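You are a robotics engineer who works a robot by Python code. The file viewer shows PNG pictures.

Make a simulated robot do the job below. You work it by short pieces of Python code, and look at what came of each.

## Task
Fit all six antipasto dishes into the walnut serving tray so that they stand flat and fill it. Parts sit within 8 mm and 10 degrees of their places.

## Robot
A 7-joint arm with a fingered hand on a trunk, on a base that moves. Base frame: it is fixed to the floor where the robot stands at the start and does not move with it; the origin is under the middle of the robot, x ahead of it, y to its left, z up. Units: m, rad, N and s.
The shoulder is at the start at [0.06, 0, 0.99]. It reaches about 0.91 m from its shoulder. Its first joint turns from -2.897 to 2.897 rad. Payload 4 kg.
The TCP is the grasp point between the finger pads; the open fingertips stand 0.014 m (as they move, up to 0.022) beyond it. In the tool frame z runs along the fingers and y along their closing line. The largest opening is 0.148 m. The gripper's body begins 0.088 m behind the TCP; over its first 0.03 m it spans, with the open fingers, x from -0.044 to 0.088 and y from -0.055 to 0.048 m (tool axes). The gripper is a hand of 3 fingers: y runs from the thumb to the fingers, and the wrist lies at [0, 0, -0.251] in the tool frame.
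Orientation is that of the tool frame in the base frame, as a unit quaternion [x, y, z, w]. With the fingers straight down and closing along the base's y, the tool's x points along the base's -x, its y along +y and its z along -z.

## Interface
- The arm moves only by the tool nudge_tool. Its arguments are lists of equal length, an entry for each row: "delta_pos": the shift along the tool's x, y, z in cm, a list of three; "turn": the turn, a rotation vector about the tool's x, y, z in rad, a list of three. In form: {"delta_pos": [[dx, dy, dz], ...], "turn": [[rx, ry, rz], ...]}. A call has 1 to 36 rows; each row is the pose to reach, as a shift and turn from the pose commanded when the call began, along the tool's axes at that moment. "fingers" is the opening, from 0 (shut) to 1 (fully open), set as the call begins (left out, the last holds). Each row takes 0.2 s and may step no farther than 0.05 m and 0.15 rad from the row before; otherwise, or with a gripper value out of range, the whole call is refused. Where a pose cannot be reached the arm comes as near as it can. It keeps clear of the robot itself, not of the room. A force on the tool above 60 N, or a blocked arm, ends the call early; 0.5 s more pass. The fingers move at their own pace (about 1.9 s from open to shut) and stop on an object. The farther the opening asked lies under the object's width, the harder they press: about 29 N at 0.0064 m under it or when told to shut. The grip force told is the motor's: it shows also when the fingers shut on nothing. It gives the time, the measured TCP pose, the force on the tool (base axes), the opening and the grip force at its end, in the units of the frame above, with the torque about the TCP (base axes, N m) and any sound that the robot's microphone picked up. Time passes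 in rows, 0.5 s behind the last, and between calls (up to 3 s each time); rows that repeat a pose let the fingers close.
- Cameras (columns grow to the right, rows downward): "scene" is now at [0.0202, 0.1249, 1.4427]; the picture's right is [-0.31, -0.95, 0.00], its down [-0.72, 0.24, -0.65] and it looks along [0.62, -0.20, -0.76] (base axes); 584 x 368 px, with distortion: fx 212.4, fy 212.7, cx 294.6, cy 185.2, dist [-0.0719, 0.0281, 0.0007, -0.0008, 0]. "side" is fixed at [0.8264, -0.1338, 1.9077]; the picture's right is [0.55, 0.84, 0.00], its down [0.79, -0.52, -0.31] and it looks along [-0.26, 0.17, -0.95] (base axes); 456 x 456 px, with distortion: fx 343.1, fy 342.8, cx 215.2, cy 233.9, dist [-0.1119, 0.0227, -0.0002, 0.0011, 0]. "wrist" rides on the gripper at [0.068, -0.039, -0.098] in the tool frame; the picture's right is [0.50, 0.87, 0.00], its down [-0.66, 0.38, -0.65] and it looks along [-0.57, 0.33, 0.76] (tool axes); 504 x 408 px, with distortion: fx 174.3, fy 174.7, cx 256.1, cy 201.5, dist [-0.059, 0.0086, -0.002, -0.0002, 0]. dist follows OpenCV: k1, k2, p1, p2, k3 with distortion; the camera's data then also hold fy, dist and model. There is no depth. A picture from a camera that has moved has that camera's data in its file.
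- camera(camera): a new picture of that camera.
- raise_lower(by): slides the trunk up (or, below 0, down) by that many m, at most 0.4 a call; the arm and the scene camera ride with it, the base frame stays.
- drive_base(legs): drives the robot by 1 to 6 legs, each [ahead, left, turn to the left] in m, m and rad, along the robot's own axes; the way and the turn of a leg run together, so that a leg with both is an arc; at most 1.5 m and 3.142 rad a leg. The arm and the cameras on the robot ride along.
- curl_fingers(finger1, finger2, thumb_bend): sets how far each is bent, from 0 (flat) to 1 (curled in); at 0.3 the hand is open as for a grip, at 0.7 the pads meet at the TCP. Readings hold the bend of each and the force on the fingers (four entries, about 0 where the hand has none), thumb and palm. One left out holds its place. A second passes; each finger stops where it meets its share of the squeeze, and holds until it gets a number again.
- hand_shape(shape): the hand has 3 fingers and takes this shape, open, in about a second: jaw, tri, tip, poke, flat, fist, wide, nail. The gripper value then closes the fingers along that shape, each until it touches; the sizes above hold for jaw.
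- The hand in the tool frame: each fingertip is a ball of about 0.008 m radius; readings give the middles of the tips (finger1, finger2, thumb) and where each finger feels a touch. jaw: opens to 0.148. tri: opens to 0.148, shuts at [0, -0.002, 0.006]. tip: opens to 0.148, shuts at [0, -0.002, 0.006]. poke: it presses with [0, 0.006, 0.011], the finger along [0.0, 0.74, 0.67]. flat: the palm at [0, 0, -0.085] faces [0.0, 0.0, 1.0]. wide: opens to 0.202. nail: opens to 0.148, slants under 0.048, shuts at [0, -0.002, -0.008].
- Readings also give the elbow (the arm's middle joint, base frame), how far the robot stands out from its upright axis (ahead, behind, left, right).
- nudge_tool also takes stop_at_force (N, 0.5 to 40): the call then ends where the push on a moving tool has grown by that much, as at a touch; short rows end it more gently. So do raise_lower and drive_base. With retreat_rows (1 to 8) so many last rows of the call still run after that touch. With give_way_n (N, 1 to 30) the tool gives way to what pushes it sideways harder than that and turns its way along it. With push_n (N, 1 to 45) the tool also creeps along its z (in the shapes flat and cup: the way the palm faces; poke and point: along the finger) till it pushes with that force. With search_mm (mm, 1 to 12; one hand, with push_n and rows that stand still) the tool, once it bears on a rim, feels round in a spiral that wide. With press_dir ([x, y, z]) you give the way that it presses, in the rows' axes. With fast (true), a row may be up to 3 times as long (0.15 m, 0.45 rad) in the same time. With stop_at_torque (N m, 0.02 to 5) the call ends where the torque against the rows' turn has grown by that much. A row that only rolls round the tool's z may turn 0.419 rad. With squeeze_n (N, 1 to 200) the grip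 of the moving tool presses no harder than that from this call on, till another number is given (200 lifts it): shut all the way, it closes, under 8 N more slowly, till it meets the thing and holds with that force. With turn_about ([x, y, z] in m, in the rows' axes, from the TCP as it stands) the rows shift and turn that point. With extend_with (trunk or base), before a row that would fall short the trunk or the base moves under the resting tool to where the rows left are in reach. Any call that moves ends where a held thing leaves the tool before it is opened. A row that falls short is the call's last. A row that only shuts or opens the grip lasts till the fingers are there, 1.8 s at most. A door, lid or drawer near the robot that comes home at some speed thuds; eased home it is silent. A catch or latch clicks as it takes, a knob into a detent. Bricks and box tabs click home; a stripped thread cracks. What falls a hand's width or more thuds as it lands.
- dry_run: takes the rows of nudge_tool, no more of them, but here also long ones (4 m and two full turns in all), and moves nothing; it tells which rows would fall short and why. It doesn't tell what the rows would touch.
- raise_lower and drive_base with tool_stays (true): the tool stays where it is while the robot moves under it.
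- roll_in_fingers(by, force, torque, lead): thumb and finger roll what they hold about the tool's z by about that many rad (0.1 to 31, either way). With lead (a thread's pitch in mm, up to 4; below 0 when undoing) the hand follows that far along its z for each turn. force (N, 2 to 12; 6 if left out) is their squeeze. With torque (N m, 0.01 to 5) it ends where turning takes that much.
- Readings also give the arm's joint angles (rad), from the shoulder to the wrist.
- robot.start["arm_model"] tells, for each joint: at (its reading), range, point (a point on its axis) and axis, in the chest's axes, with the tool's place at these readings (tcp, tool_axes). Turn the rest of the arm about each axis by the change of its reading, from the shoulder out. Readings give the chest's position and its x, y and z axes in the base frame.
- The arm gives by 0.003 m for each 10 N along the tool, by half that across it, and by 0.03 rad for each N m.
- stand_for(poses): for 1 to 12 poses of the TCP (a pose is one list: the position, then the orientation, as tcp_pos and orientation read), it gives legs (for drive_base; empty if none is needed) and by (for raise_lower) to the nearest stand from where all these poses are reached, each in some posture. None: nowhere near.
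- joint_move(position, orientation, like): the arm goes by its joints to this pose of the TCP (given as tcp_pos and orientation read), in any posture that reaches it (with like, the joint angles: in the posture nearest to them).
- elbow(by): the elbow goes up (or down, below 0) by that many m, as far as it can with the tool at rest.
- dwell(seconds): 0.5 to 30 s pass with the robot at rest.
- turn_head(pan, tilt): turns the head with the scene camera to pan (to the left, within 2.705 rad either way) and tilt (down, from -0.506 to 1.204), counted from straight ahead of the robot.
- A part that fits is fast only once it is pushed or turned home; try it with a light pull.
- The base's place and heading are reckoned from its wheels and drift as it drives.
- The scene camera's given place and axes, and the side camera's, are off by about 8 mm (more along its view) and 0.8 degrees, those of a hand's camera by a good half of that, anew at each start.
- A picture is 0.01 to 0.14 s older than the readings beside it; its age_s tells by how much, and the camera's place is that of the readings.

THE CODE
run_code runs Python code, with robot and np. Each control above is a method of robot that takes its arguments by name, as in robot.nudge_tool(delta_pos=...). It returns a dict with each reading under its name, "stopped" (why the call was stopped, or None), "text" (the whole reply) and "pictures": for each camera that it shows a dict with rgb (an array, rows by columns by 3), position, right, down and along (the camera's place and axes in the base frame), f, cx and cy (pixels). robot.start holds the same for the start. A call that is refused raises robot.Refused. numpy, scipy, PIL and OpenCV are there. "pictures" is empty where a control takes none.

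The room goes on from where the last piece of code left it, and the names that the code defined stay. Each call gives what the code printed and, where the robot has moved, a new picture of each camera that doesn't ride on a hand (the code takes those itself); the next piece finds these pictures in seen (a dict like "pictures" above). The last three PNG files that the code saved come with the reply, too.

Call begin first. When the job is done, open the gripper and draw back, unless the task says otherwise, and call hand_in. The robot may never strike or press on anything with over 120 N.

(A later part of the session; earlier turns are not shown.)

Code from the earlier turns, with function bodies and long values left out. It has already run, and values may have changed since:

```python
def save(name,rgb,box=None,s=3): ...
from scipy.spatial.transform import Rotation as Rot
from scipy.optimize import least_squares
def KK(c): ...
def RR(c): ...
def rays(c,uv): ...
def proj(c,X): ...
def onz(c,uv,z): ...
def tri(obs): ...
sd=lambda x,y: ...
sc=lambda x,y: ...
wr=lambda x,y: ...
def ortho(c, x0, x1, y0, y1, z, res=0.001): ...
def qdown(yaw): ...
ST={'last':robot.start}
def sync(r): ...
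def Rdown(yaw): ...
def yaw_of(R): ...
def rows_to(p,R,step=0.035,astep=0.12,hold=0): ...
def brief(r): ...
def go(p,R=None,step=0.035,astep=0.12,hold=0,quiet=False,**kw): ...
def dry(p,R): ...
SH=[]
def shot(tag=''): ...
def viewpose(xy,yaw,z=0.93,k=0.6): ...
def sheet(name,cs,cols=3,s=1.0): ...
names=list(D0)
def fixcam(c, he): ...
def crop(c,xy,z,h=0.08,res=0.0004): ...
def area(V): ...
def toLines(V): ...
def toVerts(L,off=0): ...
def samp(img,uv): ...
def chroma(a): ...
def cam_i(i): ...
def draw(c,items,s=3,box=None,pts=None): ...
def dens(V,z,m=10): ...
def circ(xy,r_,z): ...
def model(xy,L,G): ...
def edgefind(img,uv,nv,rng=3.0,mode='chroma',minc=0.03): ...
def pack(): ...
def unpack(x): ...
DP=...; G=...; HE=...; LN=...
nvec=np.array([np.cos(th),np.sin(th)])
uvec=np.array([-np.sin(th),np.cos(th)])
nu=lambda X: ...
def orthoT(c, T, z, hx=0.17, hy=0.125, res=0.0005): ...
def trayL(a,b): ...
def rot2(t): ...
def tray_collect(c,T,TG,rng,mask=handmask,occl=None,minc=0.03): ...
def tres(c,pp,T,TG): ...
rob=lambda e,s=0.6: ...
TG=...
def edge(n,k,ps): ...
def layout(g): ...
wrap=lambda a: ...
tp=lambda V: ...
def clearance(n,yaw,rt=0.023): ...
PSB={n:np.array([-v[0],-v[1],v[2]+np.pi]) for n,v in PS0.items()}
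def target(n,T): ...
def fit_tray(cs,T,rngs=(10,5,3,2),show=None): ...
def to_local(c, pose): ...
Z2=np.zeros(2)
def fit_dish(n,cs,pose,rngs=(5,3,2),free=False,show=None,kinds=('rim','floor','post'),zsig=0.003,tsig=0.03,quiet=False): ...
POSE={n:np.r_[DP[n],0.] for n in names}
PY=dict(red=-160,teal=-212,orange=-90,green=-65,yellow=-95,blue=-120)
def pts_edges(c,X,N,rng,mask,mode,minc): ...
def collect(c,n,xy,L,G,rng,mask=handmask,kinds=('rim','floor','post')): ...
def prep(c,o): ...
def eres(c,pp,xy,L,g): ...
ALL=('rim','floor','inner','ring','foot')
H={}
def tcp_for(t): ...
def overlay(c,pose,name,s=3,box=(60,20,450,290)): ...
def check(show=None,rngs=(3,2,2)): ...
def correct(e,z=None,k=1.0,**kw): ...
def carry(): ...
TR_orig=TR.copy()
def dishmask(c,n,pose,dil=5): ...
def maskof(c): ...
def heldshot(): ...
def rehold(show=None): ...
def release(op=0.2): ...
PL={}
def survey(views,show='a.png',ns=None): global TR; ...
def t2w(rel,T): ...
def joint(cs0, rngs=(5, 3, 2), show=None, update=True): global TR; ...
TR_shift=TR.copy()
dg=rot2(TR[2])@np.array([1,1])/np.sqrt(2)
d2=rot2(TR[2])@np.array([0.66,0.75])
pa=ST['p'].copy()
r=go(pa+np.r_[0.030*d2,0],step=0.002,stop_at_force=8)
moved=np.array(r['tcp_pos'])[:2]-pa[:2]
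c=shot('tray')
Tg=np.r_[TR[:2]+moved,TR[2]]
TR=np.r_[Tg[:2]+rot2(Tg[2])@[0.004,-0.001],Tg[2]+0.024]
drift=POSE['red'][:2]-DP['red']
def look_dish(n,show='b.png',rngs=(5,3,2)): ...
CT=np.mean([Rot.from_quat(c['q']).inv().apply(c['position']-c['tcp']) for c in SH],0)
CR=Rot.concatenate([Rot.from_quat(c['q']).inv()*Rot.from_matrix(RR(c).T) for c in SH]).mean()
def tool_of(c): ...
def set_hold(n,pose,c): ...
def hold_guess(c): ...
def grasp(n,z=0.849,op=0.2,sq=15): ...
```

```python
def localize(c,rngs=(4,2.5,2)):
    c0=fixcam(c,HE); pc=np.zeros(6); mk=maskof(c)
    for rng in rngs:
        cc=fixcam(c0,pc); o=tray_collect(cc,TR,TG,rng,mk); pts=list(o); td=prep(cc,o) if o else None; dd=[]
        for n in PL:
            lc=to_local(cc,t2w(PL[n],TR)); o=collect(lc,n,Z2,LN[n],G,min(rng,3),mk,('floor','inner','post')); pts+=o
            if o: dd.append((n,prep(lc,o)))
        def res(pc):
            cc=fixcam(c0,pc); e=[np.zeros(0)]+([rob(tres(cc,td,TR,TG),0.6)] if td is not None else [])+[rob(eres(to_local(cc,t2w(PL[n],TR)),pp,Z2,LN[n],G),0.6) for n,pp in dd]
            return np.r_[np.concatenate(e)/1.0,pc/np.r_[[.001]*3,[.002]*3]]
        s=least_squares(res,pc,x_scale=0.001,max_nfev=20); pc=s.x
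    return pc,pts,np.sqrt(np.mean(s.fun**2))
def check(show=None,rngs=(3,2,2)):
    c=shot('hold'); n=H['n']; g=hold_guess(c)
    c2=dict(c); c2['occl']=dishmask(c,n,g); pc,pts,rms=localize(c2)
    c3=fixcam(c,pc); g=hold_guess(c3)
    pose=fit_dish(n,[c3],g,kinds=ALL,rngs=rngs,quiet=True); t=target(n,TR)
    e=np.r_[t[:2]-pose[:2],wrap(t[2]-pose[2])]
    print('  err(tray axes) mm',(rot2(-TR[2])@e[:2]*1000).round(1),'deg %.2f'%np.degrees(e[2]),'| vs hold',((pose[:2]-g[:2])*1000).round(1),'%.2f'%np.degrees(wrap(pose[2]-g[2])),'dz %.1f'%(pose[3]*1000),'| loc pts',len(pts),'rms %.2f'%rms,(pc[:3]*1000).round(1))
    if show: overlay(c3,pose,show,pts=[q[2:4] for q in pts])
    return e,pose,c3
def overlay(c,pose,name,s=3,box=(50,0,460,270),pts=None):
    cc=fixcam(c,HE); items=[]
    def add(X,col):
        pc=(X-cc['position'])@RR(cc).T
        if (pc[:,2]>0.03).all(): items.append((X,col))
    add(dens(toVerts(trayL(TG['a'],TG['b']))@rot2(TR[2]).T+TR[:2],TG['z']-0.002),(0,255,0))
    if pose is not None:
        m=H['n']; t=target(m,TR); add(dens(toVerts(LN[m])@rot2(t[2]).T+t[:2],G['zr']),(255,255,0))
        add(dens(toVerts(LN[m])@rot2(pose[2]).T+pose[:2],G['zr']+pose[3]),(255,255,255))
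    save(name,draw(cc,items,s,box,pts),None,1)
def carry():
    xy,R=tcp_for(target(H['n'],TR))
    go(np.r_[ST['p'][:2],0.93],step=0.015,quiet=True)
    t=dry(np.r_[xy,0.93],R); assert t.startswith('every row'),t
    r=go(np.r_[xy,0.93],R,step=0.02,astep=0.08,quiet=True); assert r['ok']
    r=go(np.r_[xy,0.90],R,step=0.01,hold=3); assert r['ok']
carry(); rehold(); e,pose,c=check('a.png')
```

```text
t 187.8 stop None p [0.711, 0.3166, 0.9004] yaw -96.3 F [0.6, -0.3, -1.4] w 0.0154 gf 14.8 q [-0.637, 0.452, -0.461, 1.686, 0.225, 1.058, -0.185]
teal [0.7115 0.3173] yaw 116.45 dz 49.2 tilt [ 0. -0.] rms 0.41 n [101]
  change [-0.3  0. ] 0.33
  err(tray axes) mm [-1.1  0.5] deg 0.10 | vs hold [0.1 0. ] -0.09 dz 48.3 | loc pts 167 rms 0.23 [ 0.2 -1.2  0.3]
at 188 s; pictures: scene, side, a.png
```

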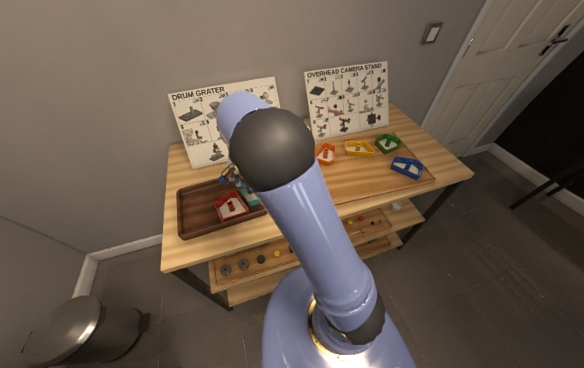

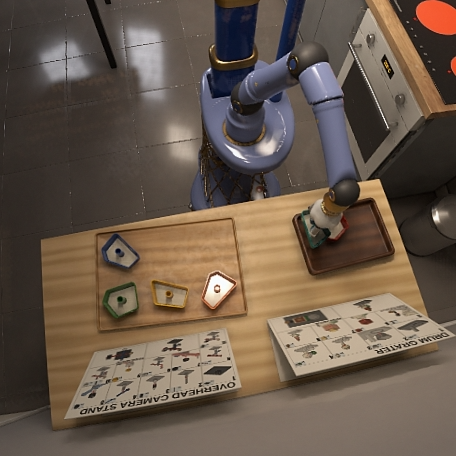

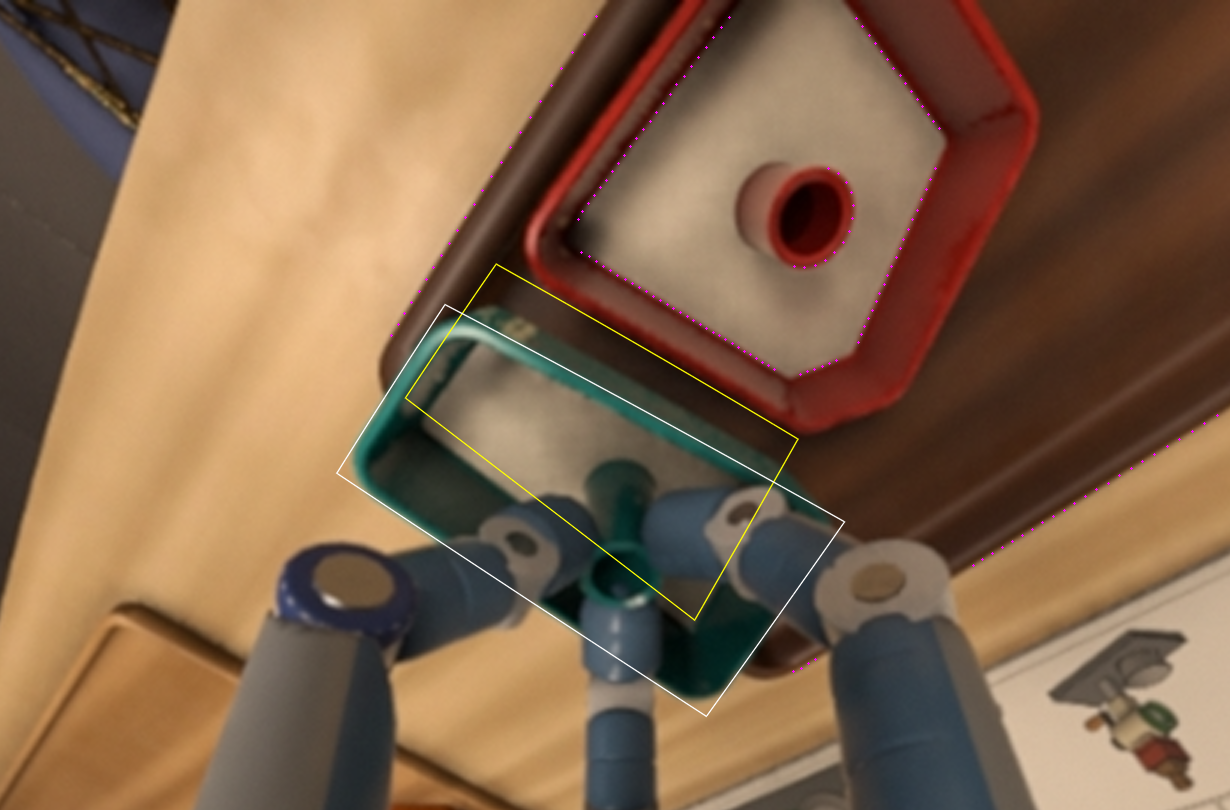

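```python
def lower(e,pose):
    for h,st in ((0.020,0.005),(0.006,0.002)):
        r=correct(e,z=ST['p'][2]-(pose[3]-h),k=0.8,step=st,hold=3,stop_at_force=3,quiet=True); print('  F',r.get('mean force'),r['stopped'])
        e,pose,c=check()
        if not r['ok']: check('a.png'); return False
    r=correct(e,z=ST['p'][2]-pose[3]-0.003,k=0.7,step=0.001,stop_at_force=2.5,quiet=True)
    r=robot.dwell(seconds=0.5); brief(r); print('  F',r.get('mean force'),r['moment'],'z at pick',H['zg']); sync(r)
    e,pose,c=check('a.png'); return True
lower(e,pose)
```

```text
F [0.08, 0.2, -0.83] None
  err(tray axes) mm [ 0.3 -0.3] deg 0.06 | vs hold [-0.1  0.1] -0.04 dz 19.6 | loc pts 158 rms 0.24 [ 0.9 -1.2 -0.3]
  F [0.39, -0.3, -0.97] None
  err(tray axes) mm [ 0.2 -0.1] deg 0.06 | vs hold [-0.   0.2] -0.07 dz 5.5 | loc pts 156 rms 0.21 [ 0.4 -0.6 -0.2]
!! short/stopped 0.0035 0.009 time: 194.3
tcp_pos: [0.7126, 0.3185, 0.853]
orientation: [0.745, 0.667, 0.0, 0.0]
force: [-0.2, 0.0, 0.8]
moment: [-0.01, -0.01, 0.0]
grip_width: 0.0154
gripper_force: 14.7
shape: tri
bend: [0.66, 0.67, 0.66]
finger forces: [14.5, 13.0, 0.0, 0.0, 13.2, 0.0]
fingertips: [[0.0131, 0.008, 0.0054], [-0.0127, 0.008, 0.0059], [-0.0004, -0.0137, 0.0052]]
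touch: [[0.0091, 0.0051, 0.0051], [-0.0079, 0.005
t 194.8 stop None p [0.7126, 0.3185, 0.853] yaw -96.3 F [0.1, -0.5, 0.5] w 0.0154 gf 15.0 q [-0.616, 0.52, -0.429, 1.744, 0.26, 0.935, -0.209]
  F [-0.24, 0.03, 0.31] [-0.04, -0.02, 0.01] z at pick 0.8523
  err(tray axes) mm [ 0.5 -0.1] deg 0.52 | vs hold [0.2 0.1] -0.55 dz -0.5 | loc pts 155 rms 0.26 [ 0.6 -1.7 -0.8]
at 195 s; pictures: scene, side, a.png
```

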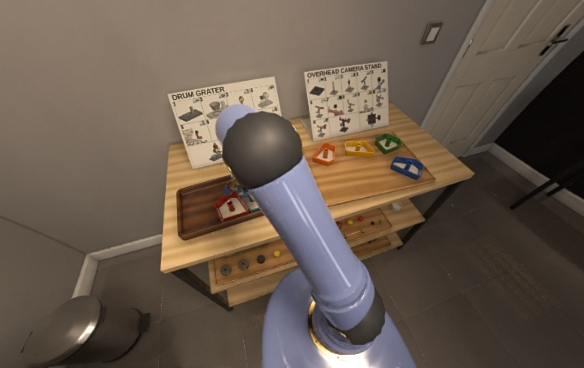

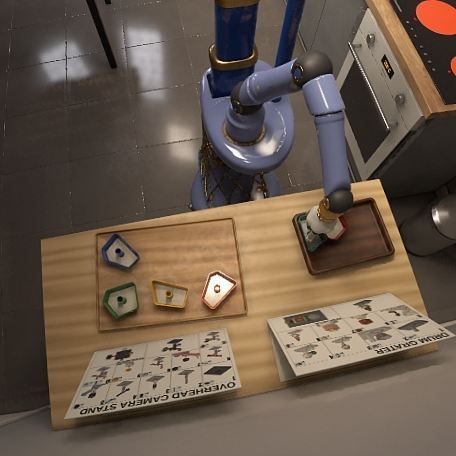

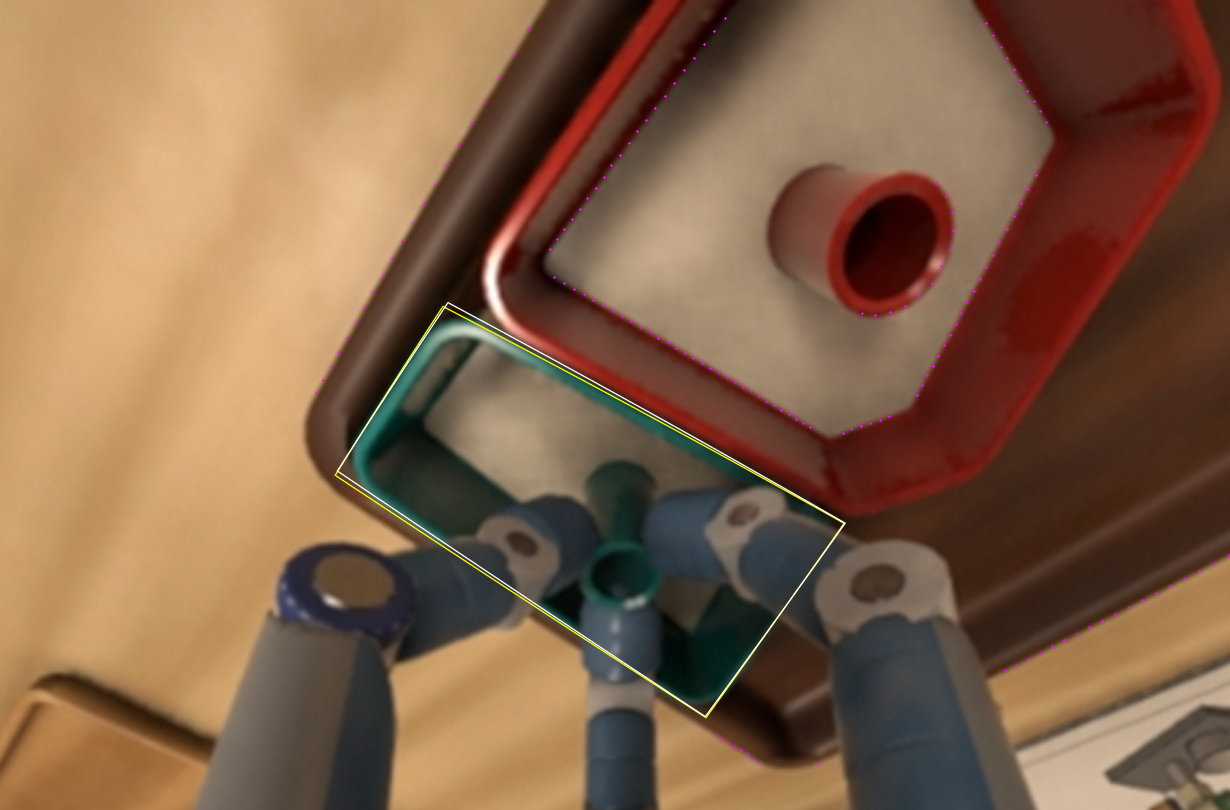

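```python
release(0.185); PL['teal']=PSB['teal'].copy()
cs=survey([((0.07,0.0),-70,0.94),((0.10,-0.02),-140,0.94)])
p,R=viewpose(POSE['orange'][:2],np.radians(PY['orange']),0.92,0.6); print(dry(p,R))
go(np.array([0.68,0.1,0.94]),Rdown(np.radians(-110)))
look_dish('orange')
```

```text
rel 0.0284 [0.1, 0.0, 0.1, 0.0, 0.0, 0.1] [0.09, -0.1, 0.37]
tray [0.7796 0.41  ] -109.96 rms 0.23 edge pts [32, 59, 32, 58]
   red off mm [0.4 0.4] deg 0.5 pts 244
   teal off mm [-0.2  0.4] deg -0.6 pts 147
would fall short: row 12 (row 12: the arm is stretched; short by 0.028 m and 0.052 rad; the last pose is in reach with the trunk moved by 0.1 m; with extend_with the robot looks for a place from which the rows are in reach)
fingertips at the last pose, as now bent (base frame): [[0.731, -0.07, 0.914], [0.732, -0.107, 0.914], [0.699, -0.088, 0.915]]
t 206.0 stop None p [0.6802, 0.0976, 0.9403] yaw -109.8 F [0.0, 0.2, -0.6] w 0.0281 gf 0.0 q [-0.208, 0.559, -0.546, 1.415, 0.29, 1.248, -0.419]
Traceback (most recent call last):
  File "code38", line 6, in <module>
    look_dish('orange')
    ~~~~~~~~~^^^^^^^^^^
  File "code34", line 11, in look_dish
    p,R=viewpose(POSE[n][:2],y,0.92,0.6); t=dry(p,R); assert t.startswith('every row'),t
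                                                             ~~~~~~~~~~~~^^^^^^^^^^^^^
AssertionError: would fall short: row 6 (row 6: the arm is stretched; short by 0.023 m and 0.035 rad; the last pose is in reach with the trunk moved by 0.1 m; with extend_with the robot looks for a place from which the rows are in reach)
fingertips at the last pose, as now bent (base frame): [[0.731, -0.07, 0.914], [0.731, -0.107, 0.914], [0.699, -0.088, 0.915]]
at 206 s; pictures: scene, side, a.png
```

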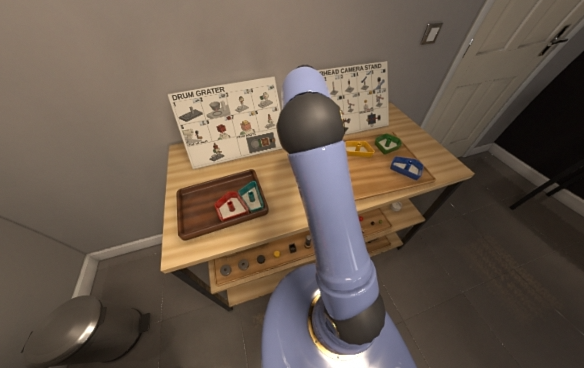

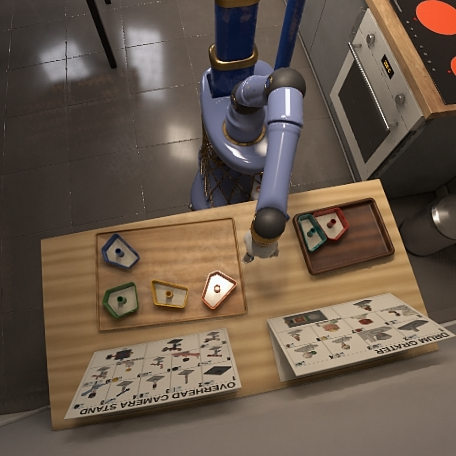

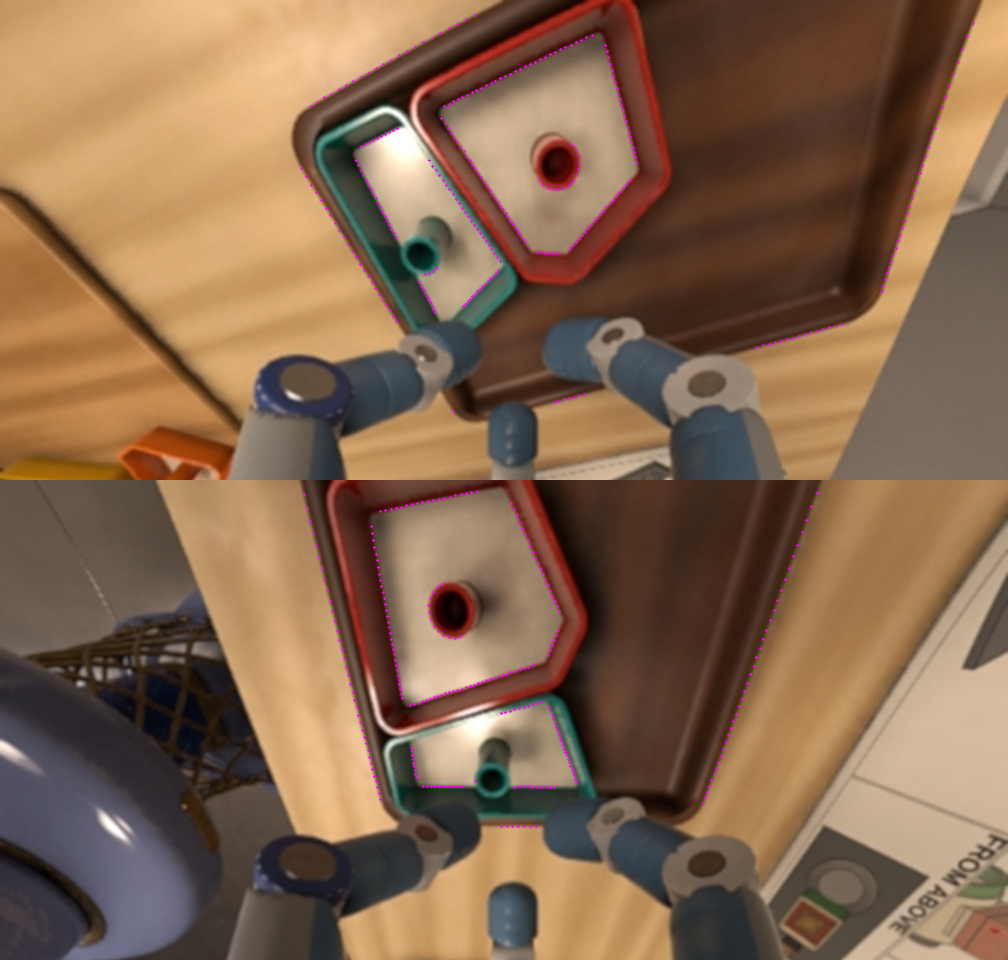

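```python
def look_dish(n,show='b.png',rngs=(5,3,2),vy=None):
    y=np.radians(PY[n])+POSE[n][2]
    p,R=viewpose(POSE[n][:2],y if vy is None else np.radians(vy),0.92,0.6); t=dry(p,R); assert t.startswith('every row'),t
    r=go(p,R,hold=3,quiet=True); assert r['ok']; c1=shot(n)
    POSE[n]=fit_dish(n,[c1],POSE[n][:3],rngs=rngs)[:3]
    R=Rdown(y); t=dry(np.r_[POSE[n][:2],0.89],R); assert t.startswith('every row'),t
    r=go(np.r_[POSE[n][:2],0.89],R,hold=3); assert r['ok']; c2=shot(n)
    POSE[n]=fit_dish(n,[c1,c2],POSE[n][:3],show=show,rngs=(3,2),kinds=('rim','floor','post','inner'))[:3]
look_dish('orange',vy=-185)
```

```text
orange [ 0.6921 -0.0464] yaw -0.15 dz -0.0 tilt [-0. -0.] rms 0.26 n [203]
t 212.3 stop None p [0.6922, -0.0476, 0.8899] yaw -89.7 F [-0.1, -0.5, 0.5] w 0.0281 gf 0.0 q [0.173, 0.934, -0.422, 0.876, 0.337, 1.389, -0.902]
orange [ 0.693  -0.0474] yaw -0.15 dz -0.0 tilt [-0.  0.] rms 0.33 n [203, 86]
at 212 s; pictures: scene, side, b.png
```

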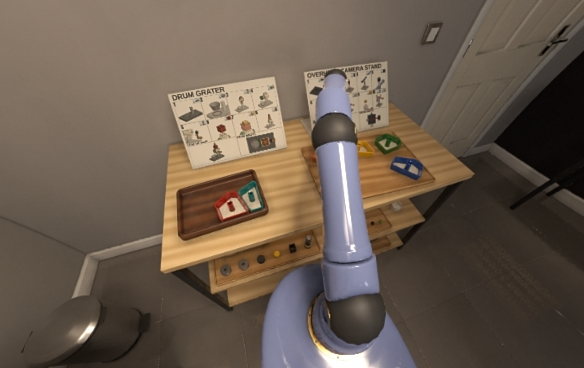

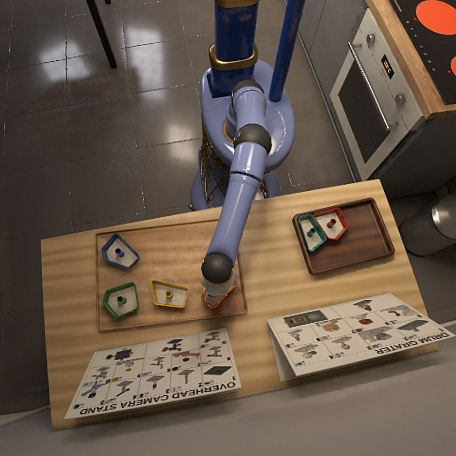

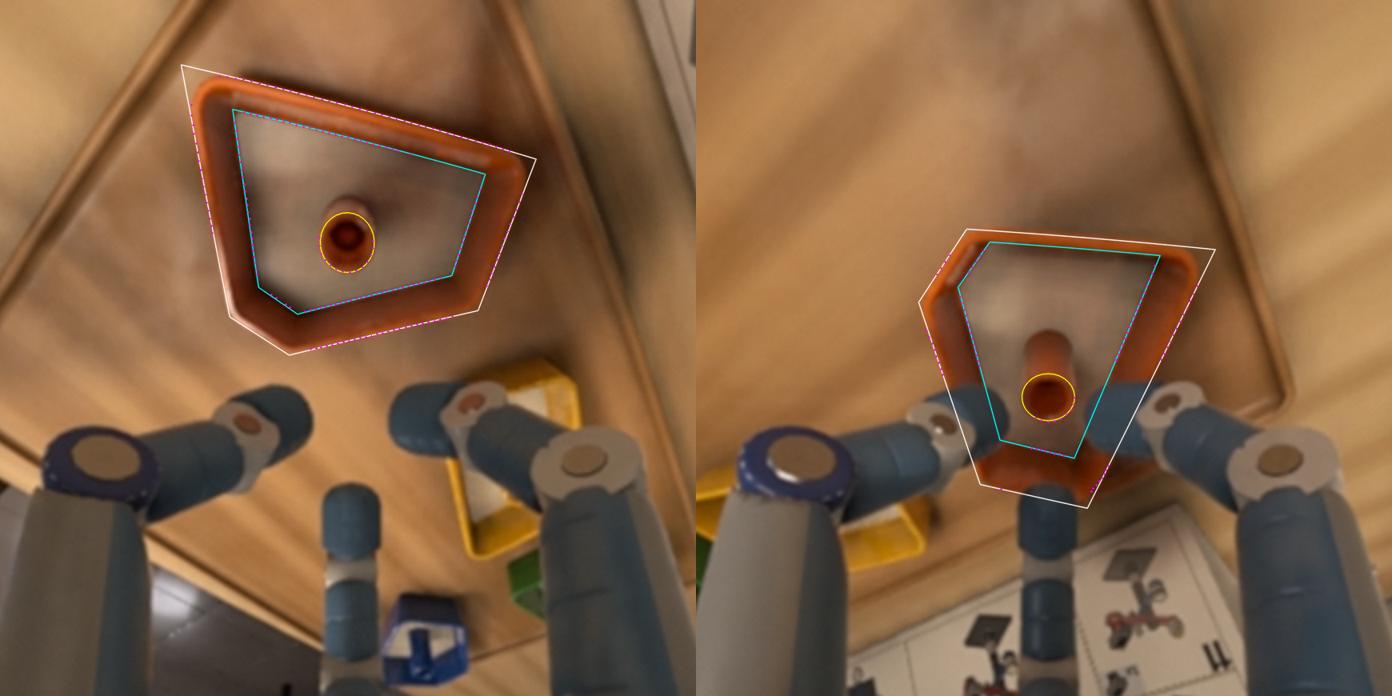

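```python
pose=grasp('orange',z=0.848,op=0.2)
assert ST['last']['grip_width']>0.011
carry(); rehold('b.png'); e,pose,c=check('c.png')
```

```text
orange [ 0.6953 -0.0471] yaw -0.14 dz -0.0 tilt [0. 0.] rms 0.35 n [86]
  centring [-0.2  1.2] z rel 0.8726
t 215.9 stop None p [0.6951, -0.0475, 0.8473] yaw -89.8 F [0.3, -0.2, 0.5] w 0.0307 gf 0.1 q [0.152, 0.972, -0.449, 0.946, 0.377, 1.293, -0.927]
   forces [0.0, 0.1, 0.0, 0.1, 0.0, 0.0]
orange [ 0.6946 -0.047 ] yaw -0.13 dz 0.2 tilt [0. 0.] rms 0.43 n [99]
  centring [-0.2  0.3] z rel 0.8477
t 218.5 stop None p [0.6951, -0.0476, 0.8471] yaw -89.8 F [-0.5, -0.6, 0.3] w 0.0173 gf 10.2 q [0.152, 0.972, -0.449, 0.948, 0.377, 1.293, -0.929]
   tips [[0.013, 0.0082, 0.0057], [-0.0122, 0.0071, 0.0051], [0.0, -0.0158, 0.0045]] [8.8, 9.6, 0.0, 0.0, 9.1, 0.0] [[0.0091, 0.0049, 0.0044], [-0.0074, 0.0041, 0.0052], [-0.0004, -0.0102, 0.0044]] [0.06, -0.09, 0.05]
t 221.2 stop None p [0.6944, -0.0475, 0.8979] yaw -89.8 F [0.3, -0.2, -0.9] w 0.0172 gf 15.3 q [0.166, 0.937, -0.449, 0.852, 0.358, 1.415, -0.906]
  weight [0.0, -0.21, -0.72] [12.4, 13.0, 0.0, 0.0, 13.4, 0.1]
orange [ 0.6941 -0.0461] yaw 0.12 dz 50.0 tilt [0. 0.] rms 0.41 n [99]
  change [-0.3  0.3] 0.26
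t 228.0 stop None p [0.8049, 0.3135, 0.8991] yaw -123.3 F [0.7, -1.0, -1.6] w 0.0168 gf 14.6 q [-0.611, 0.752, -0.545, 1.225, 0.375, 1.264, 0.255]
orange [0.8053 0.3152] yaw -34.79 dz 51.5 tilt [0. 0.] rms 0.42 n [102]
  change [-0.1 -0.4] -1.45
  err(tray axes) mm [-0.2 -0. ] deg 1.08 | vs hold [-0.  0.] -0.05 dz 51.2 | loc pts 180 rms 0.28 [-0.2 -0.3  0.1]
at 228 s; pictures: scene, side, a.png, b.png, c.png
```

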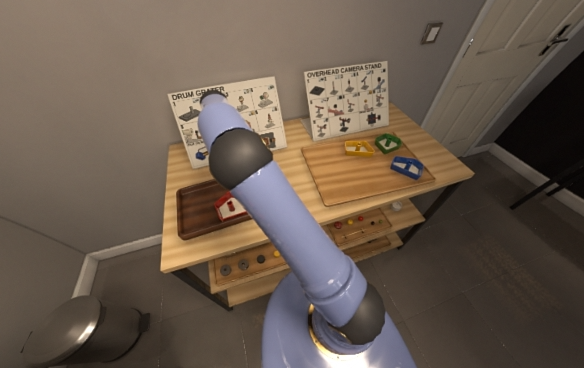

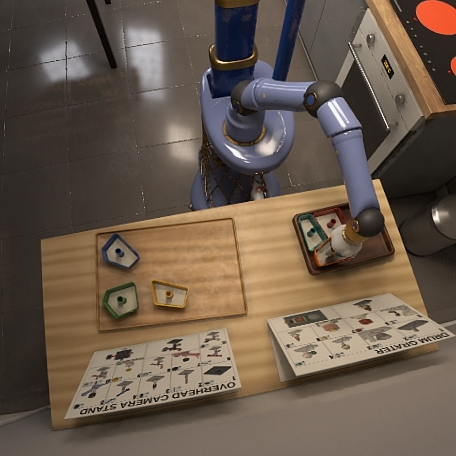

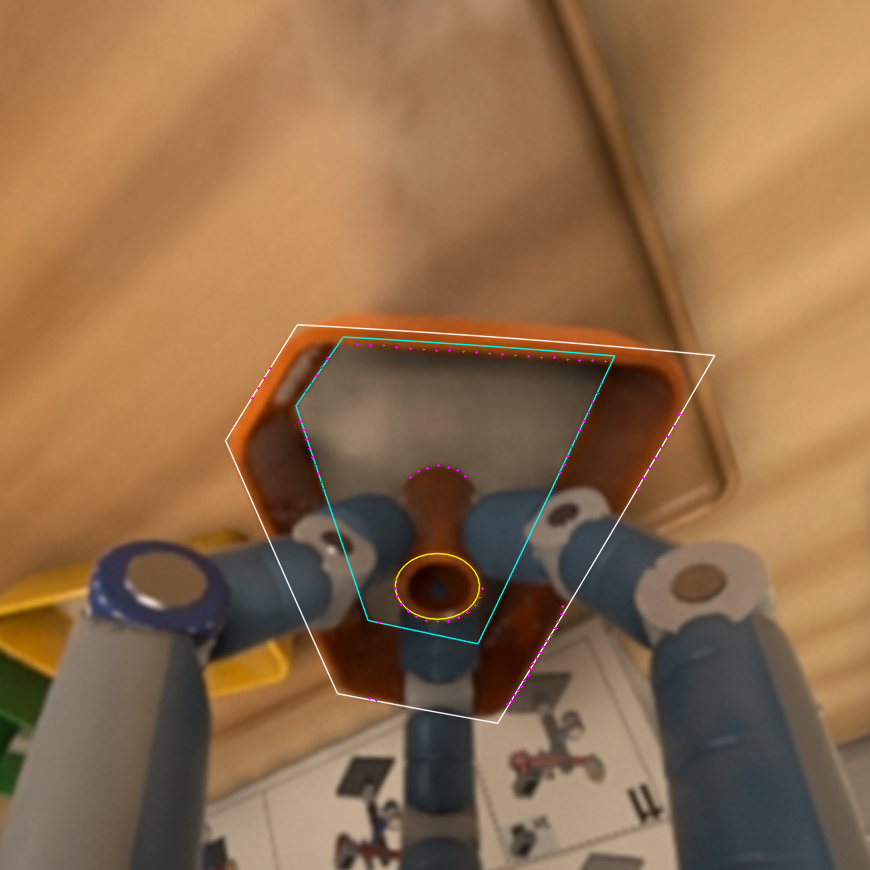

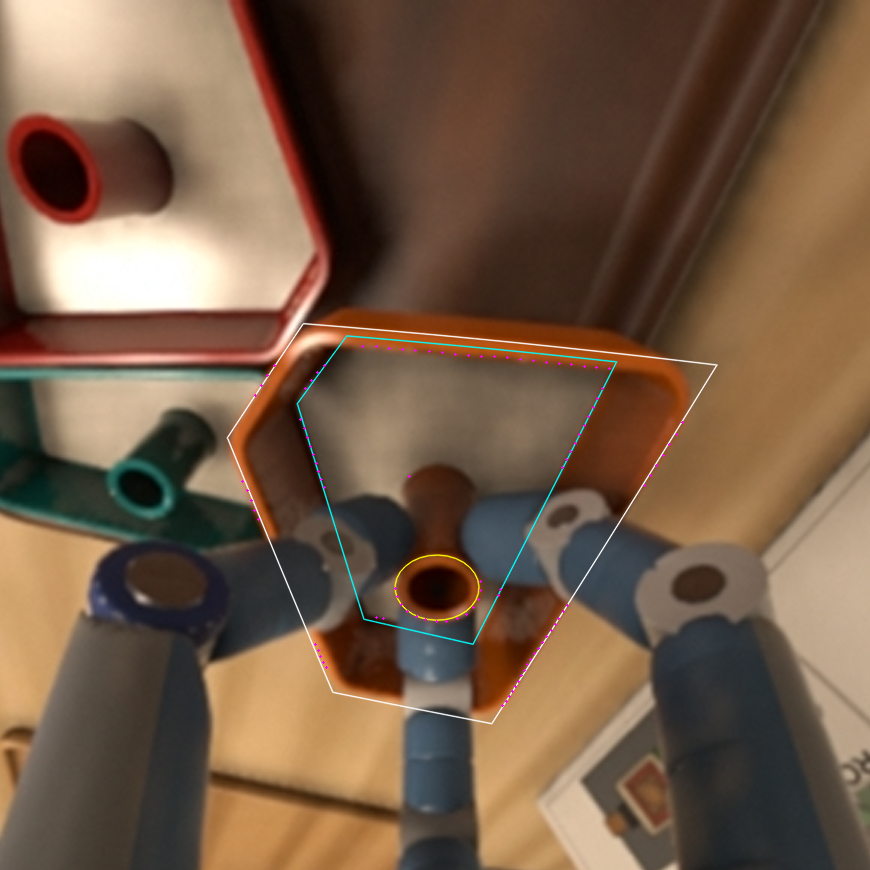

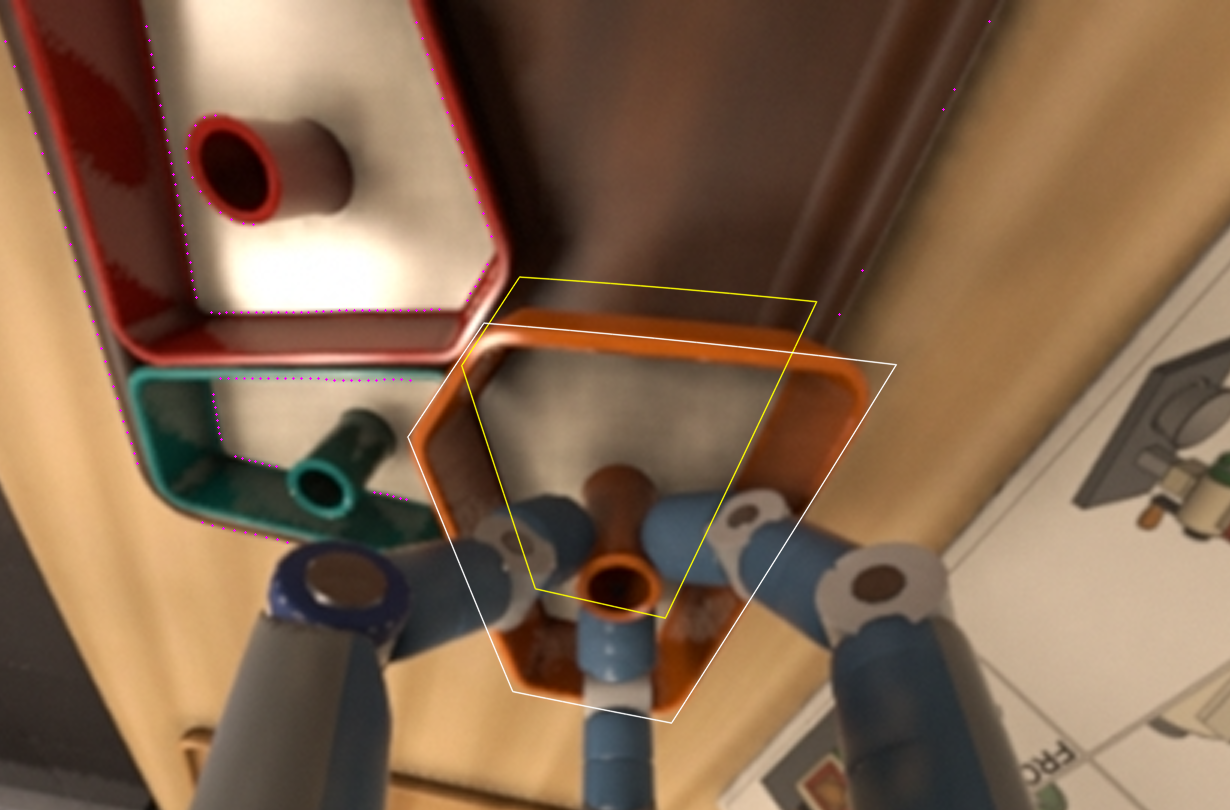

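```python
lower(e,pose)
```

```text
F [-0.27, -0.17, -1.18] None
  err(tray axes) mm [1.3 0.6] deg -0.01 | vs hold [0.  0.1] 0.51 dz 20.9 | loc pts 161 rms 0.26 [ 0.2 -0.1 -0.6]
  F [0.04, -0.28, -1.15] None
  err(tray axes) mm [ 0.  -1.4] deg -0.51 | vs hold [0.2 0.2] 1.00 dz 5.6 | loc pts 144 rms 0.26 [ 0.5 -1.  -0.8]
!! short/stopped 0.0043 0.01 time: 234.7
tcp_pos: [0.8042, 0.3141, 0.8495]
orientation: [0.878, 0.479, -0.003, 0.001]
force: [0.0, 0.5, -0.4]
moment: [0.01, 0.02, -0.02]
grip_width: 0.0171
gripper_force: 15.3
shape: tri
bend: [0.67, 0.67, 0.65]
finger forces: [12.8, 13.3, 0.0, 0.1, 13.7, 0.0]
fingertips: [[0.0127, 0.0073, 0.005], [-0.0118, 0.0071, 0.0063], [0.0003, -0.0146, 0.005]]
touch: [[0.0087, 0.0057, 0.0052], [-0.0077, 
t 235.2 stop None p [0.8042, 0.3141, 0.8496] yaw -122.8 F [0.1, 0.0, -0.1] w 0.0171 gf 15.7 q [-0.602, 0.803, -0.513, 1.293, 0.393, 1.147, 0.23]
  F [0.09, 0.31, -0.37] [-0.05, -0.01, 0.01] z at pick 0.8471
  err(tray axes) mm [ 0.3 -0.3] deg -0.87 | vs hold [0.4 0.6] 1.39 dz 0.6 | loc pts 145 rms 0.28 [ 1.1 -1.2  0.2]
at 235 s; pictures: scene, side, a.png
```

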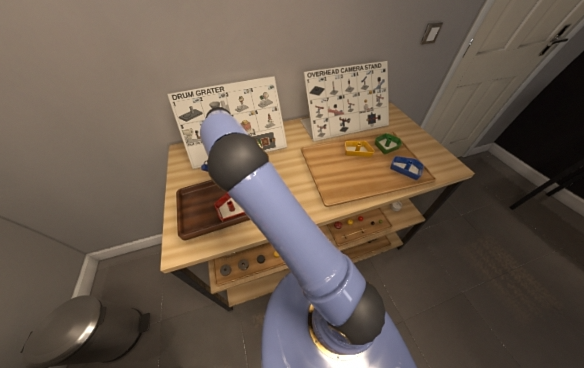

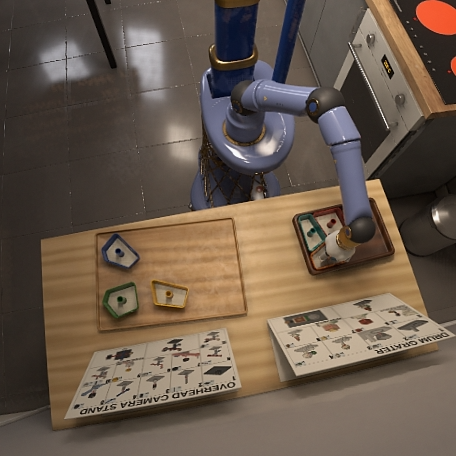

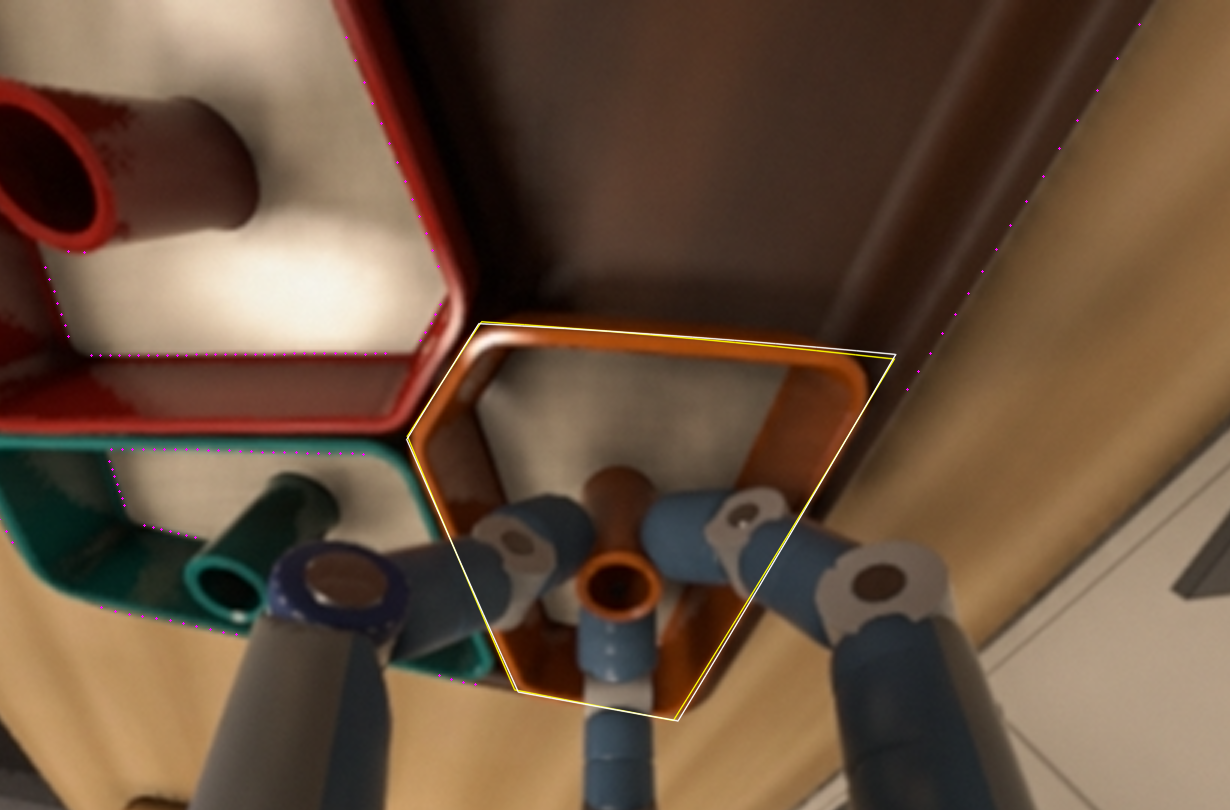

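```python
r=correct(np.array([0,0,np.radians(-0.5)]),z=ST['p'][2]-0.0012,step=0.0005,hold=3,stop_at_force=4); print(r.get('mean force'))
e,pose,c=check()
release(0.2); PL['orange']=PSB['orange'].copy()
cs=survey([((0.07,0.04),-70,0.95),((0.09,0.02),-140,0.95)])
```

```text
t 236.6 stop None p [0.8031, 0.3141, 0.8485] yaw -123.3 F [1.1, -0.6, 1.6] w 0.0173 gf 15.4 q [-0.606, 0.801, -0.515, 1.3, 0.393, 1.143, 0.237]
[0.8, -0.46, 2.59]
  err(tray axes) mm [-0.   0.4] deg -1.13 | vs hold [0.6 0.5] 2.06 dz 0.1 | loc pts 150 rms 0.28 [ 0.3 -1.7 -0.6]
  rel 0.0293 [0.0, 0.0, 0.1, 0.0, 0.1, 0.0] [0.1, -0.1, 0.84]
tray [0.7789 0.4087] -109.88 rms 0.23 edge pts [40, 66, 23, 40]
   red off mm [0.5 0.4] deg 0.6 pts 202
   teal off mm [-0.   0.4] deg -0.7 pts 101
   orange off mm [ 0.8 -0.1] deg 1.2 pts 122
at 247 s; pictures: scene, side, a.png
```

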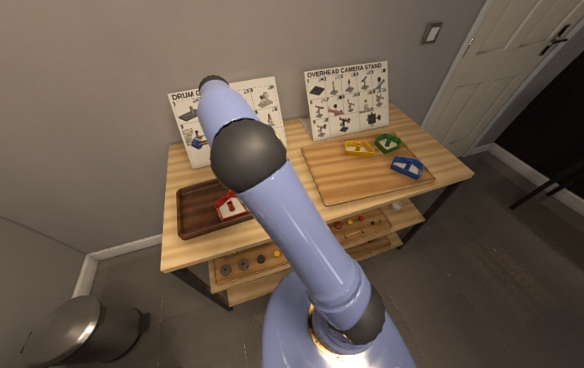

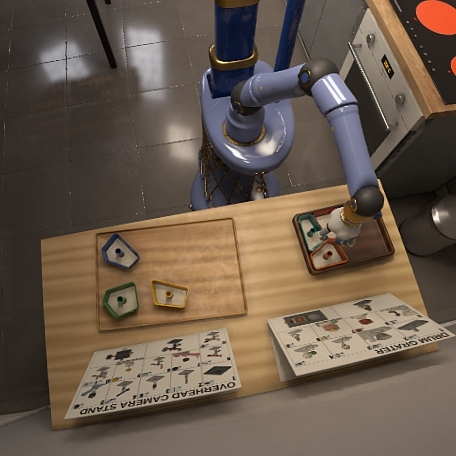

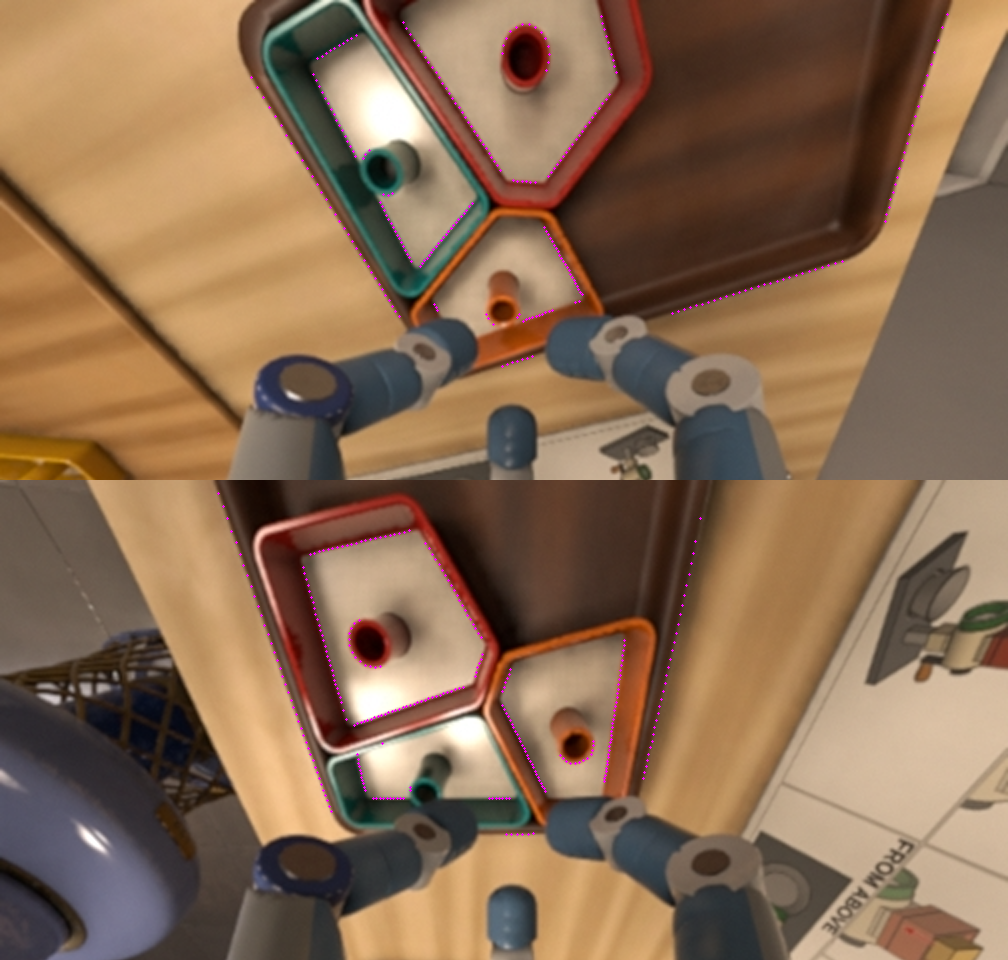

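```python
def base_nu():
    b=ST['last']['robot x, y, heading']; return np.array(b[:2])@nvec,np.array(b[:2])@uvec,b[2]
def drive_to(u,n=0.028):
    bn,bu,h=base_nu(); d=(n-bn)*nvec+(u-bu)*uvec; l=rot2(-h)@d
    r=robot.drive_base(legs=[[float(l[0]),float(l[1]),0.0]]); sync(r); brief(r); print('  base',np.round(base_nu(),3)); assert not r['stopped']
print(base_nu())
bn,bu,h=base_nu()
go(np.r_[0.52*nvec+(bu)*uvec,0.96],Rdown(np.radians(-130)))
drive_to(0.11)
POSE['green']=np.r_[DP['green']+[0.006,-0.003],0]
look_dish('green',vy=-170,rngs=(7,5,3,2))
```

```text
(np.float64(0.029121770057143004), np.float64(0.436901570732744), -0.402)
t 248.1 stop None p [0.6465, 0.2046, 0.9584] yaw -130.2 F [0.9, 1.1, 0.3] w 0.0293 gf 0.0 q [-0.557, 0.314, -0.677, 1.731, 0.215, 1.166, 0.122]
t 250.4 stop None p [0.5179, -0.0995, 0.958] yaw -129.9 F [-0.3, 0.3, -0.1] w 0.0293 gf 0.0 q [-0.559, 0.316, -0.677, 1.731, 0.213, 1.168, 0.126]
  base [ 0.021  0.107 -0.396]
green [ 0.5609 -0.3144] yaw 0.47 dz 0.0 tilt [ 0. -0.] rms 0.25 n [228]
t 256.6 stop None p [0.5615, -0.3158, 0.8892] yaw -64.9 F [-0.5, 0.5, -0.3] w 0.0293 gf 0.1 q [0.124, 0.808, -0.361, 1.098, 0.271, 1.278, -1.292]
green [ 0.5604 -0.3141] yaw 0.43 dz 0.0 tilt [ 0. -0.] rms 0.27 n [228, 81]
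at 257 s; pictures: scene, side, b.png
```

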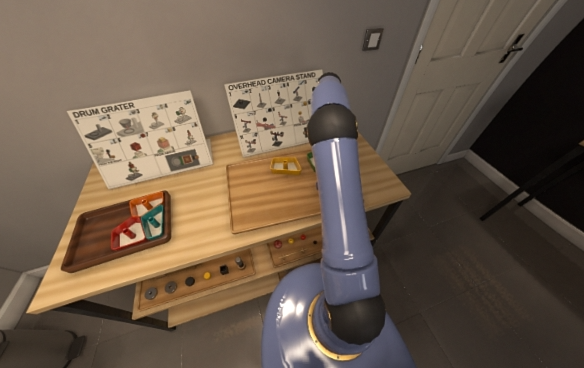

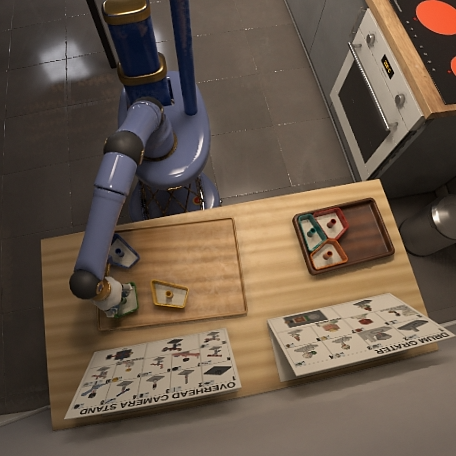

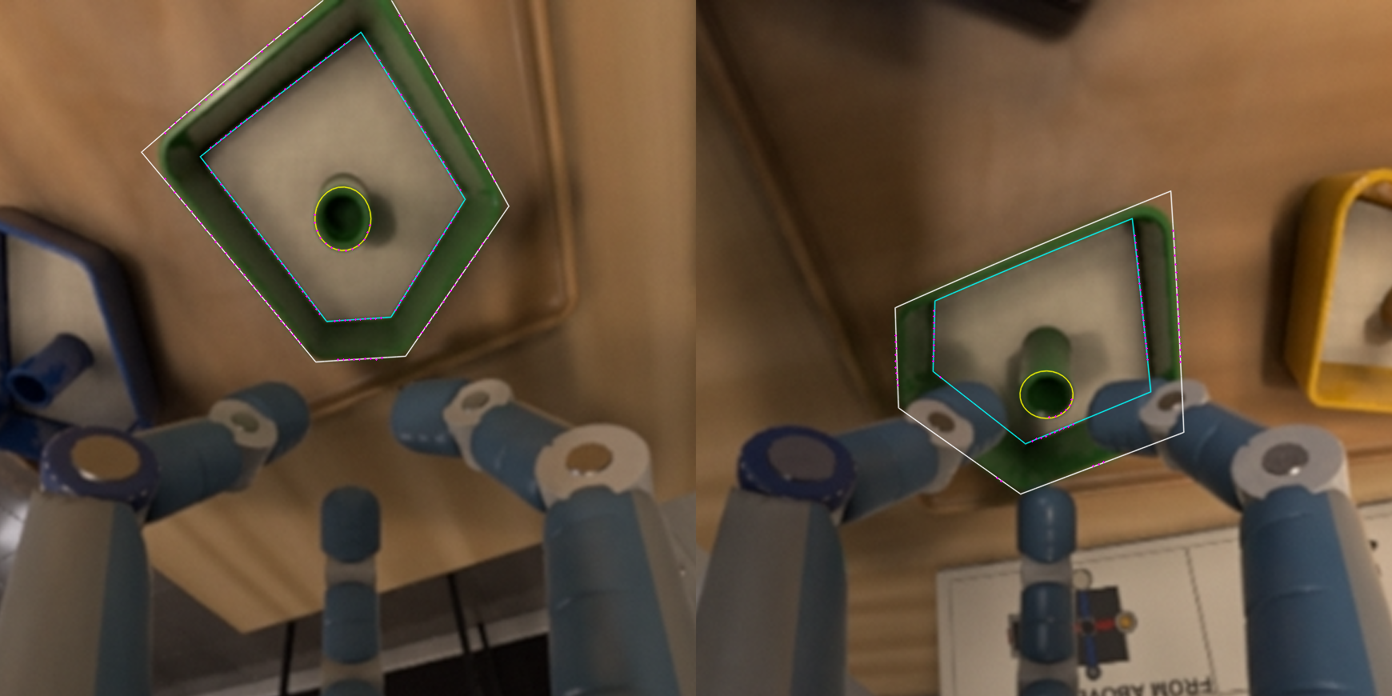

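```python
PY['green']=-15
r=go(np.r_[POSE['green'][:2],0.89],Rdown(np.radians(-15)+POSE['green'][2]),hold=2); assert r['ok']
pose=grasp('green',z=0.848,op=0.2)
assert ST['last']['grip_width']>0.011
go(np.r_[ST['p'][:2],0.95],step=0.015,quiet=True)
bn,bu,h=base_nu()
go(np.r_[0.53*nvec+(bu+0.03)*uvec,0.95],Rdown(np.radians(-70)),step=0.02,astep=0.08)
drive_to(0.50)
c=heldshot(); overlay(c,None,'b.png',2,(0,0,504,300))
```

```text
t 258.9 stop None p [0.56, -0.3153, 0.8888] yaw -14.6 F [-0.4, -0.8, 0.1] w 0.0293 gf 0.0 q [0.227, 0.789, -0.162, 1.098, 0.119, 1.265, -2.089]
green [ 0.5595 -0.3144] yaw -0.10 dz 0.6 tilt [-0. -0.] rms 0.32 n [63]
  centring [-1.   0.1] z rel 0.8716
t 262.4 stop None p [0.5601, -0.3136, 0.847] yaw -14.6 F [-0.1, -0.7, 0.4] w 0.0293 gf 0.2 q [0.215, 0.826, -0.18, 1.168, 0.141, 1.162, -2.103]
   forces [0.0, 0.0, 0.0, 0.0, 0.1, 0.0]
green [ 0.5599 -0.314 ] yaw 0.47 dz 0.4 tilt [-0. -0.] rms 0.38 n [91]
  centring [-0.1 -0.4] z rel 0.847
t 264.7 stop None p [0.5601, -0.3137, 0.8467] yaw -14.6 F [0.8, -0.6, 0.2] w 0.0143 gf 13.5 q [0.215, 0.826, -0.18, 1.168, 0.141, 1.162, -2.103]
   tips [[0.0126, 0.0077, 0.006], [-0.0143, 0.0078, 0.0056], [0.0, -0.0131, 0.0063]] [11.6, 11.8, 0.0, 0.0, 12.3, 0.1] [[0.0076, 0.0065, 0.0062], [-0.0103, 0.0052, 0.0061], [-0.0004, -0.0073, 0.0064]] [0.0, -0.14, 0.14]
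t 267.4 stop None p [0.5607, -0.3155, 0.8983] yaw -14.6 F [0.4, 0.3, -0.3] w 0.0138 gf 14.9 q [0.22, 0.782, -0.176, 1.084, 0.127, 1.286, -2.093]
  weight [-0.05, -0.05, -0.68] [13.2, 13.4, 0.1, 0.0, 13.9, 0.0]
green [ 0.5616 -0.3128] yaw -2.30 dz 51.0 tilt [ 0. -0.] rms 0.41 n [95]
  change [0.7 2.3] -2.78
t 271.9 stop None p [0.5418, -0.0765, 0.9482] yaw -70.0 F [-0.1, -0.5, -1.1] w 0.0139 gf 15.2 q [-0.33, 0.323, -0.319, 1.684, 0.115, 1.154, -0.768]
t 275.1 stop None p [0.7047, 0.2942, 0.9488] yaw -69.5 F [0.1, 0.7, -1.0] w 0.0139 gf 15.2 q [-0.332, 0.321, -0.321, 1.688, 0.112, 1.15, -0.766]
  base [ 0.029  0.505 -0.389]
at 275 s; pictures: scene, side, a.png, b.png
```

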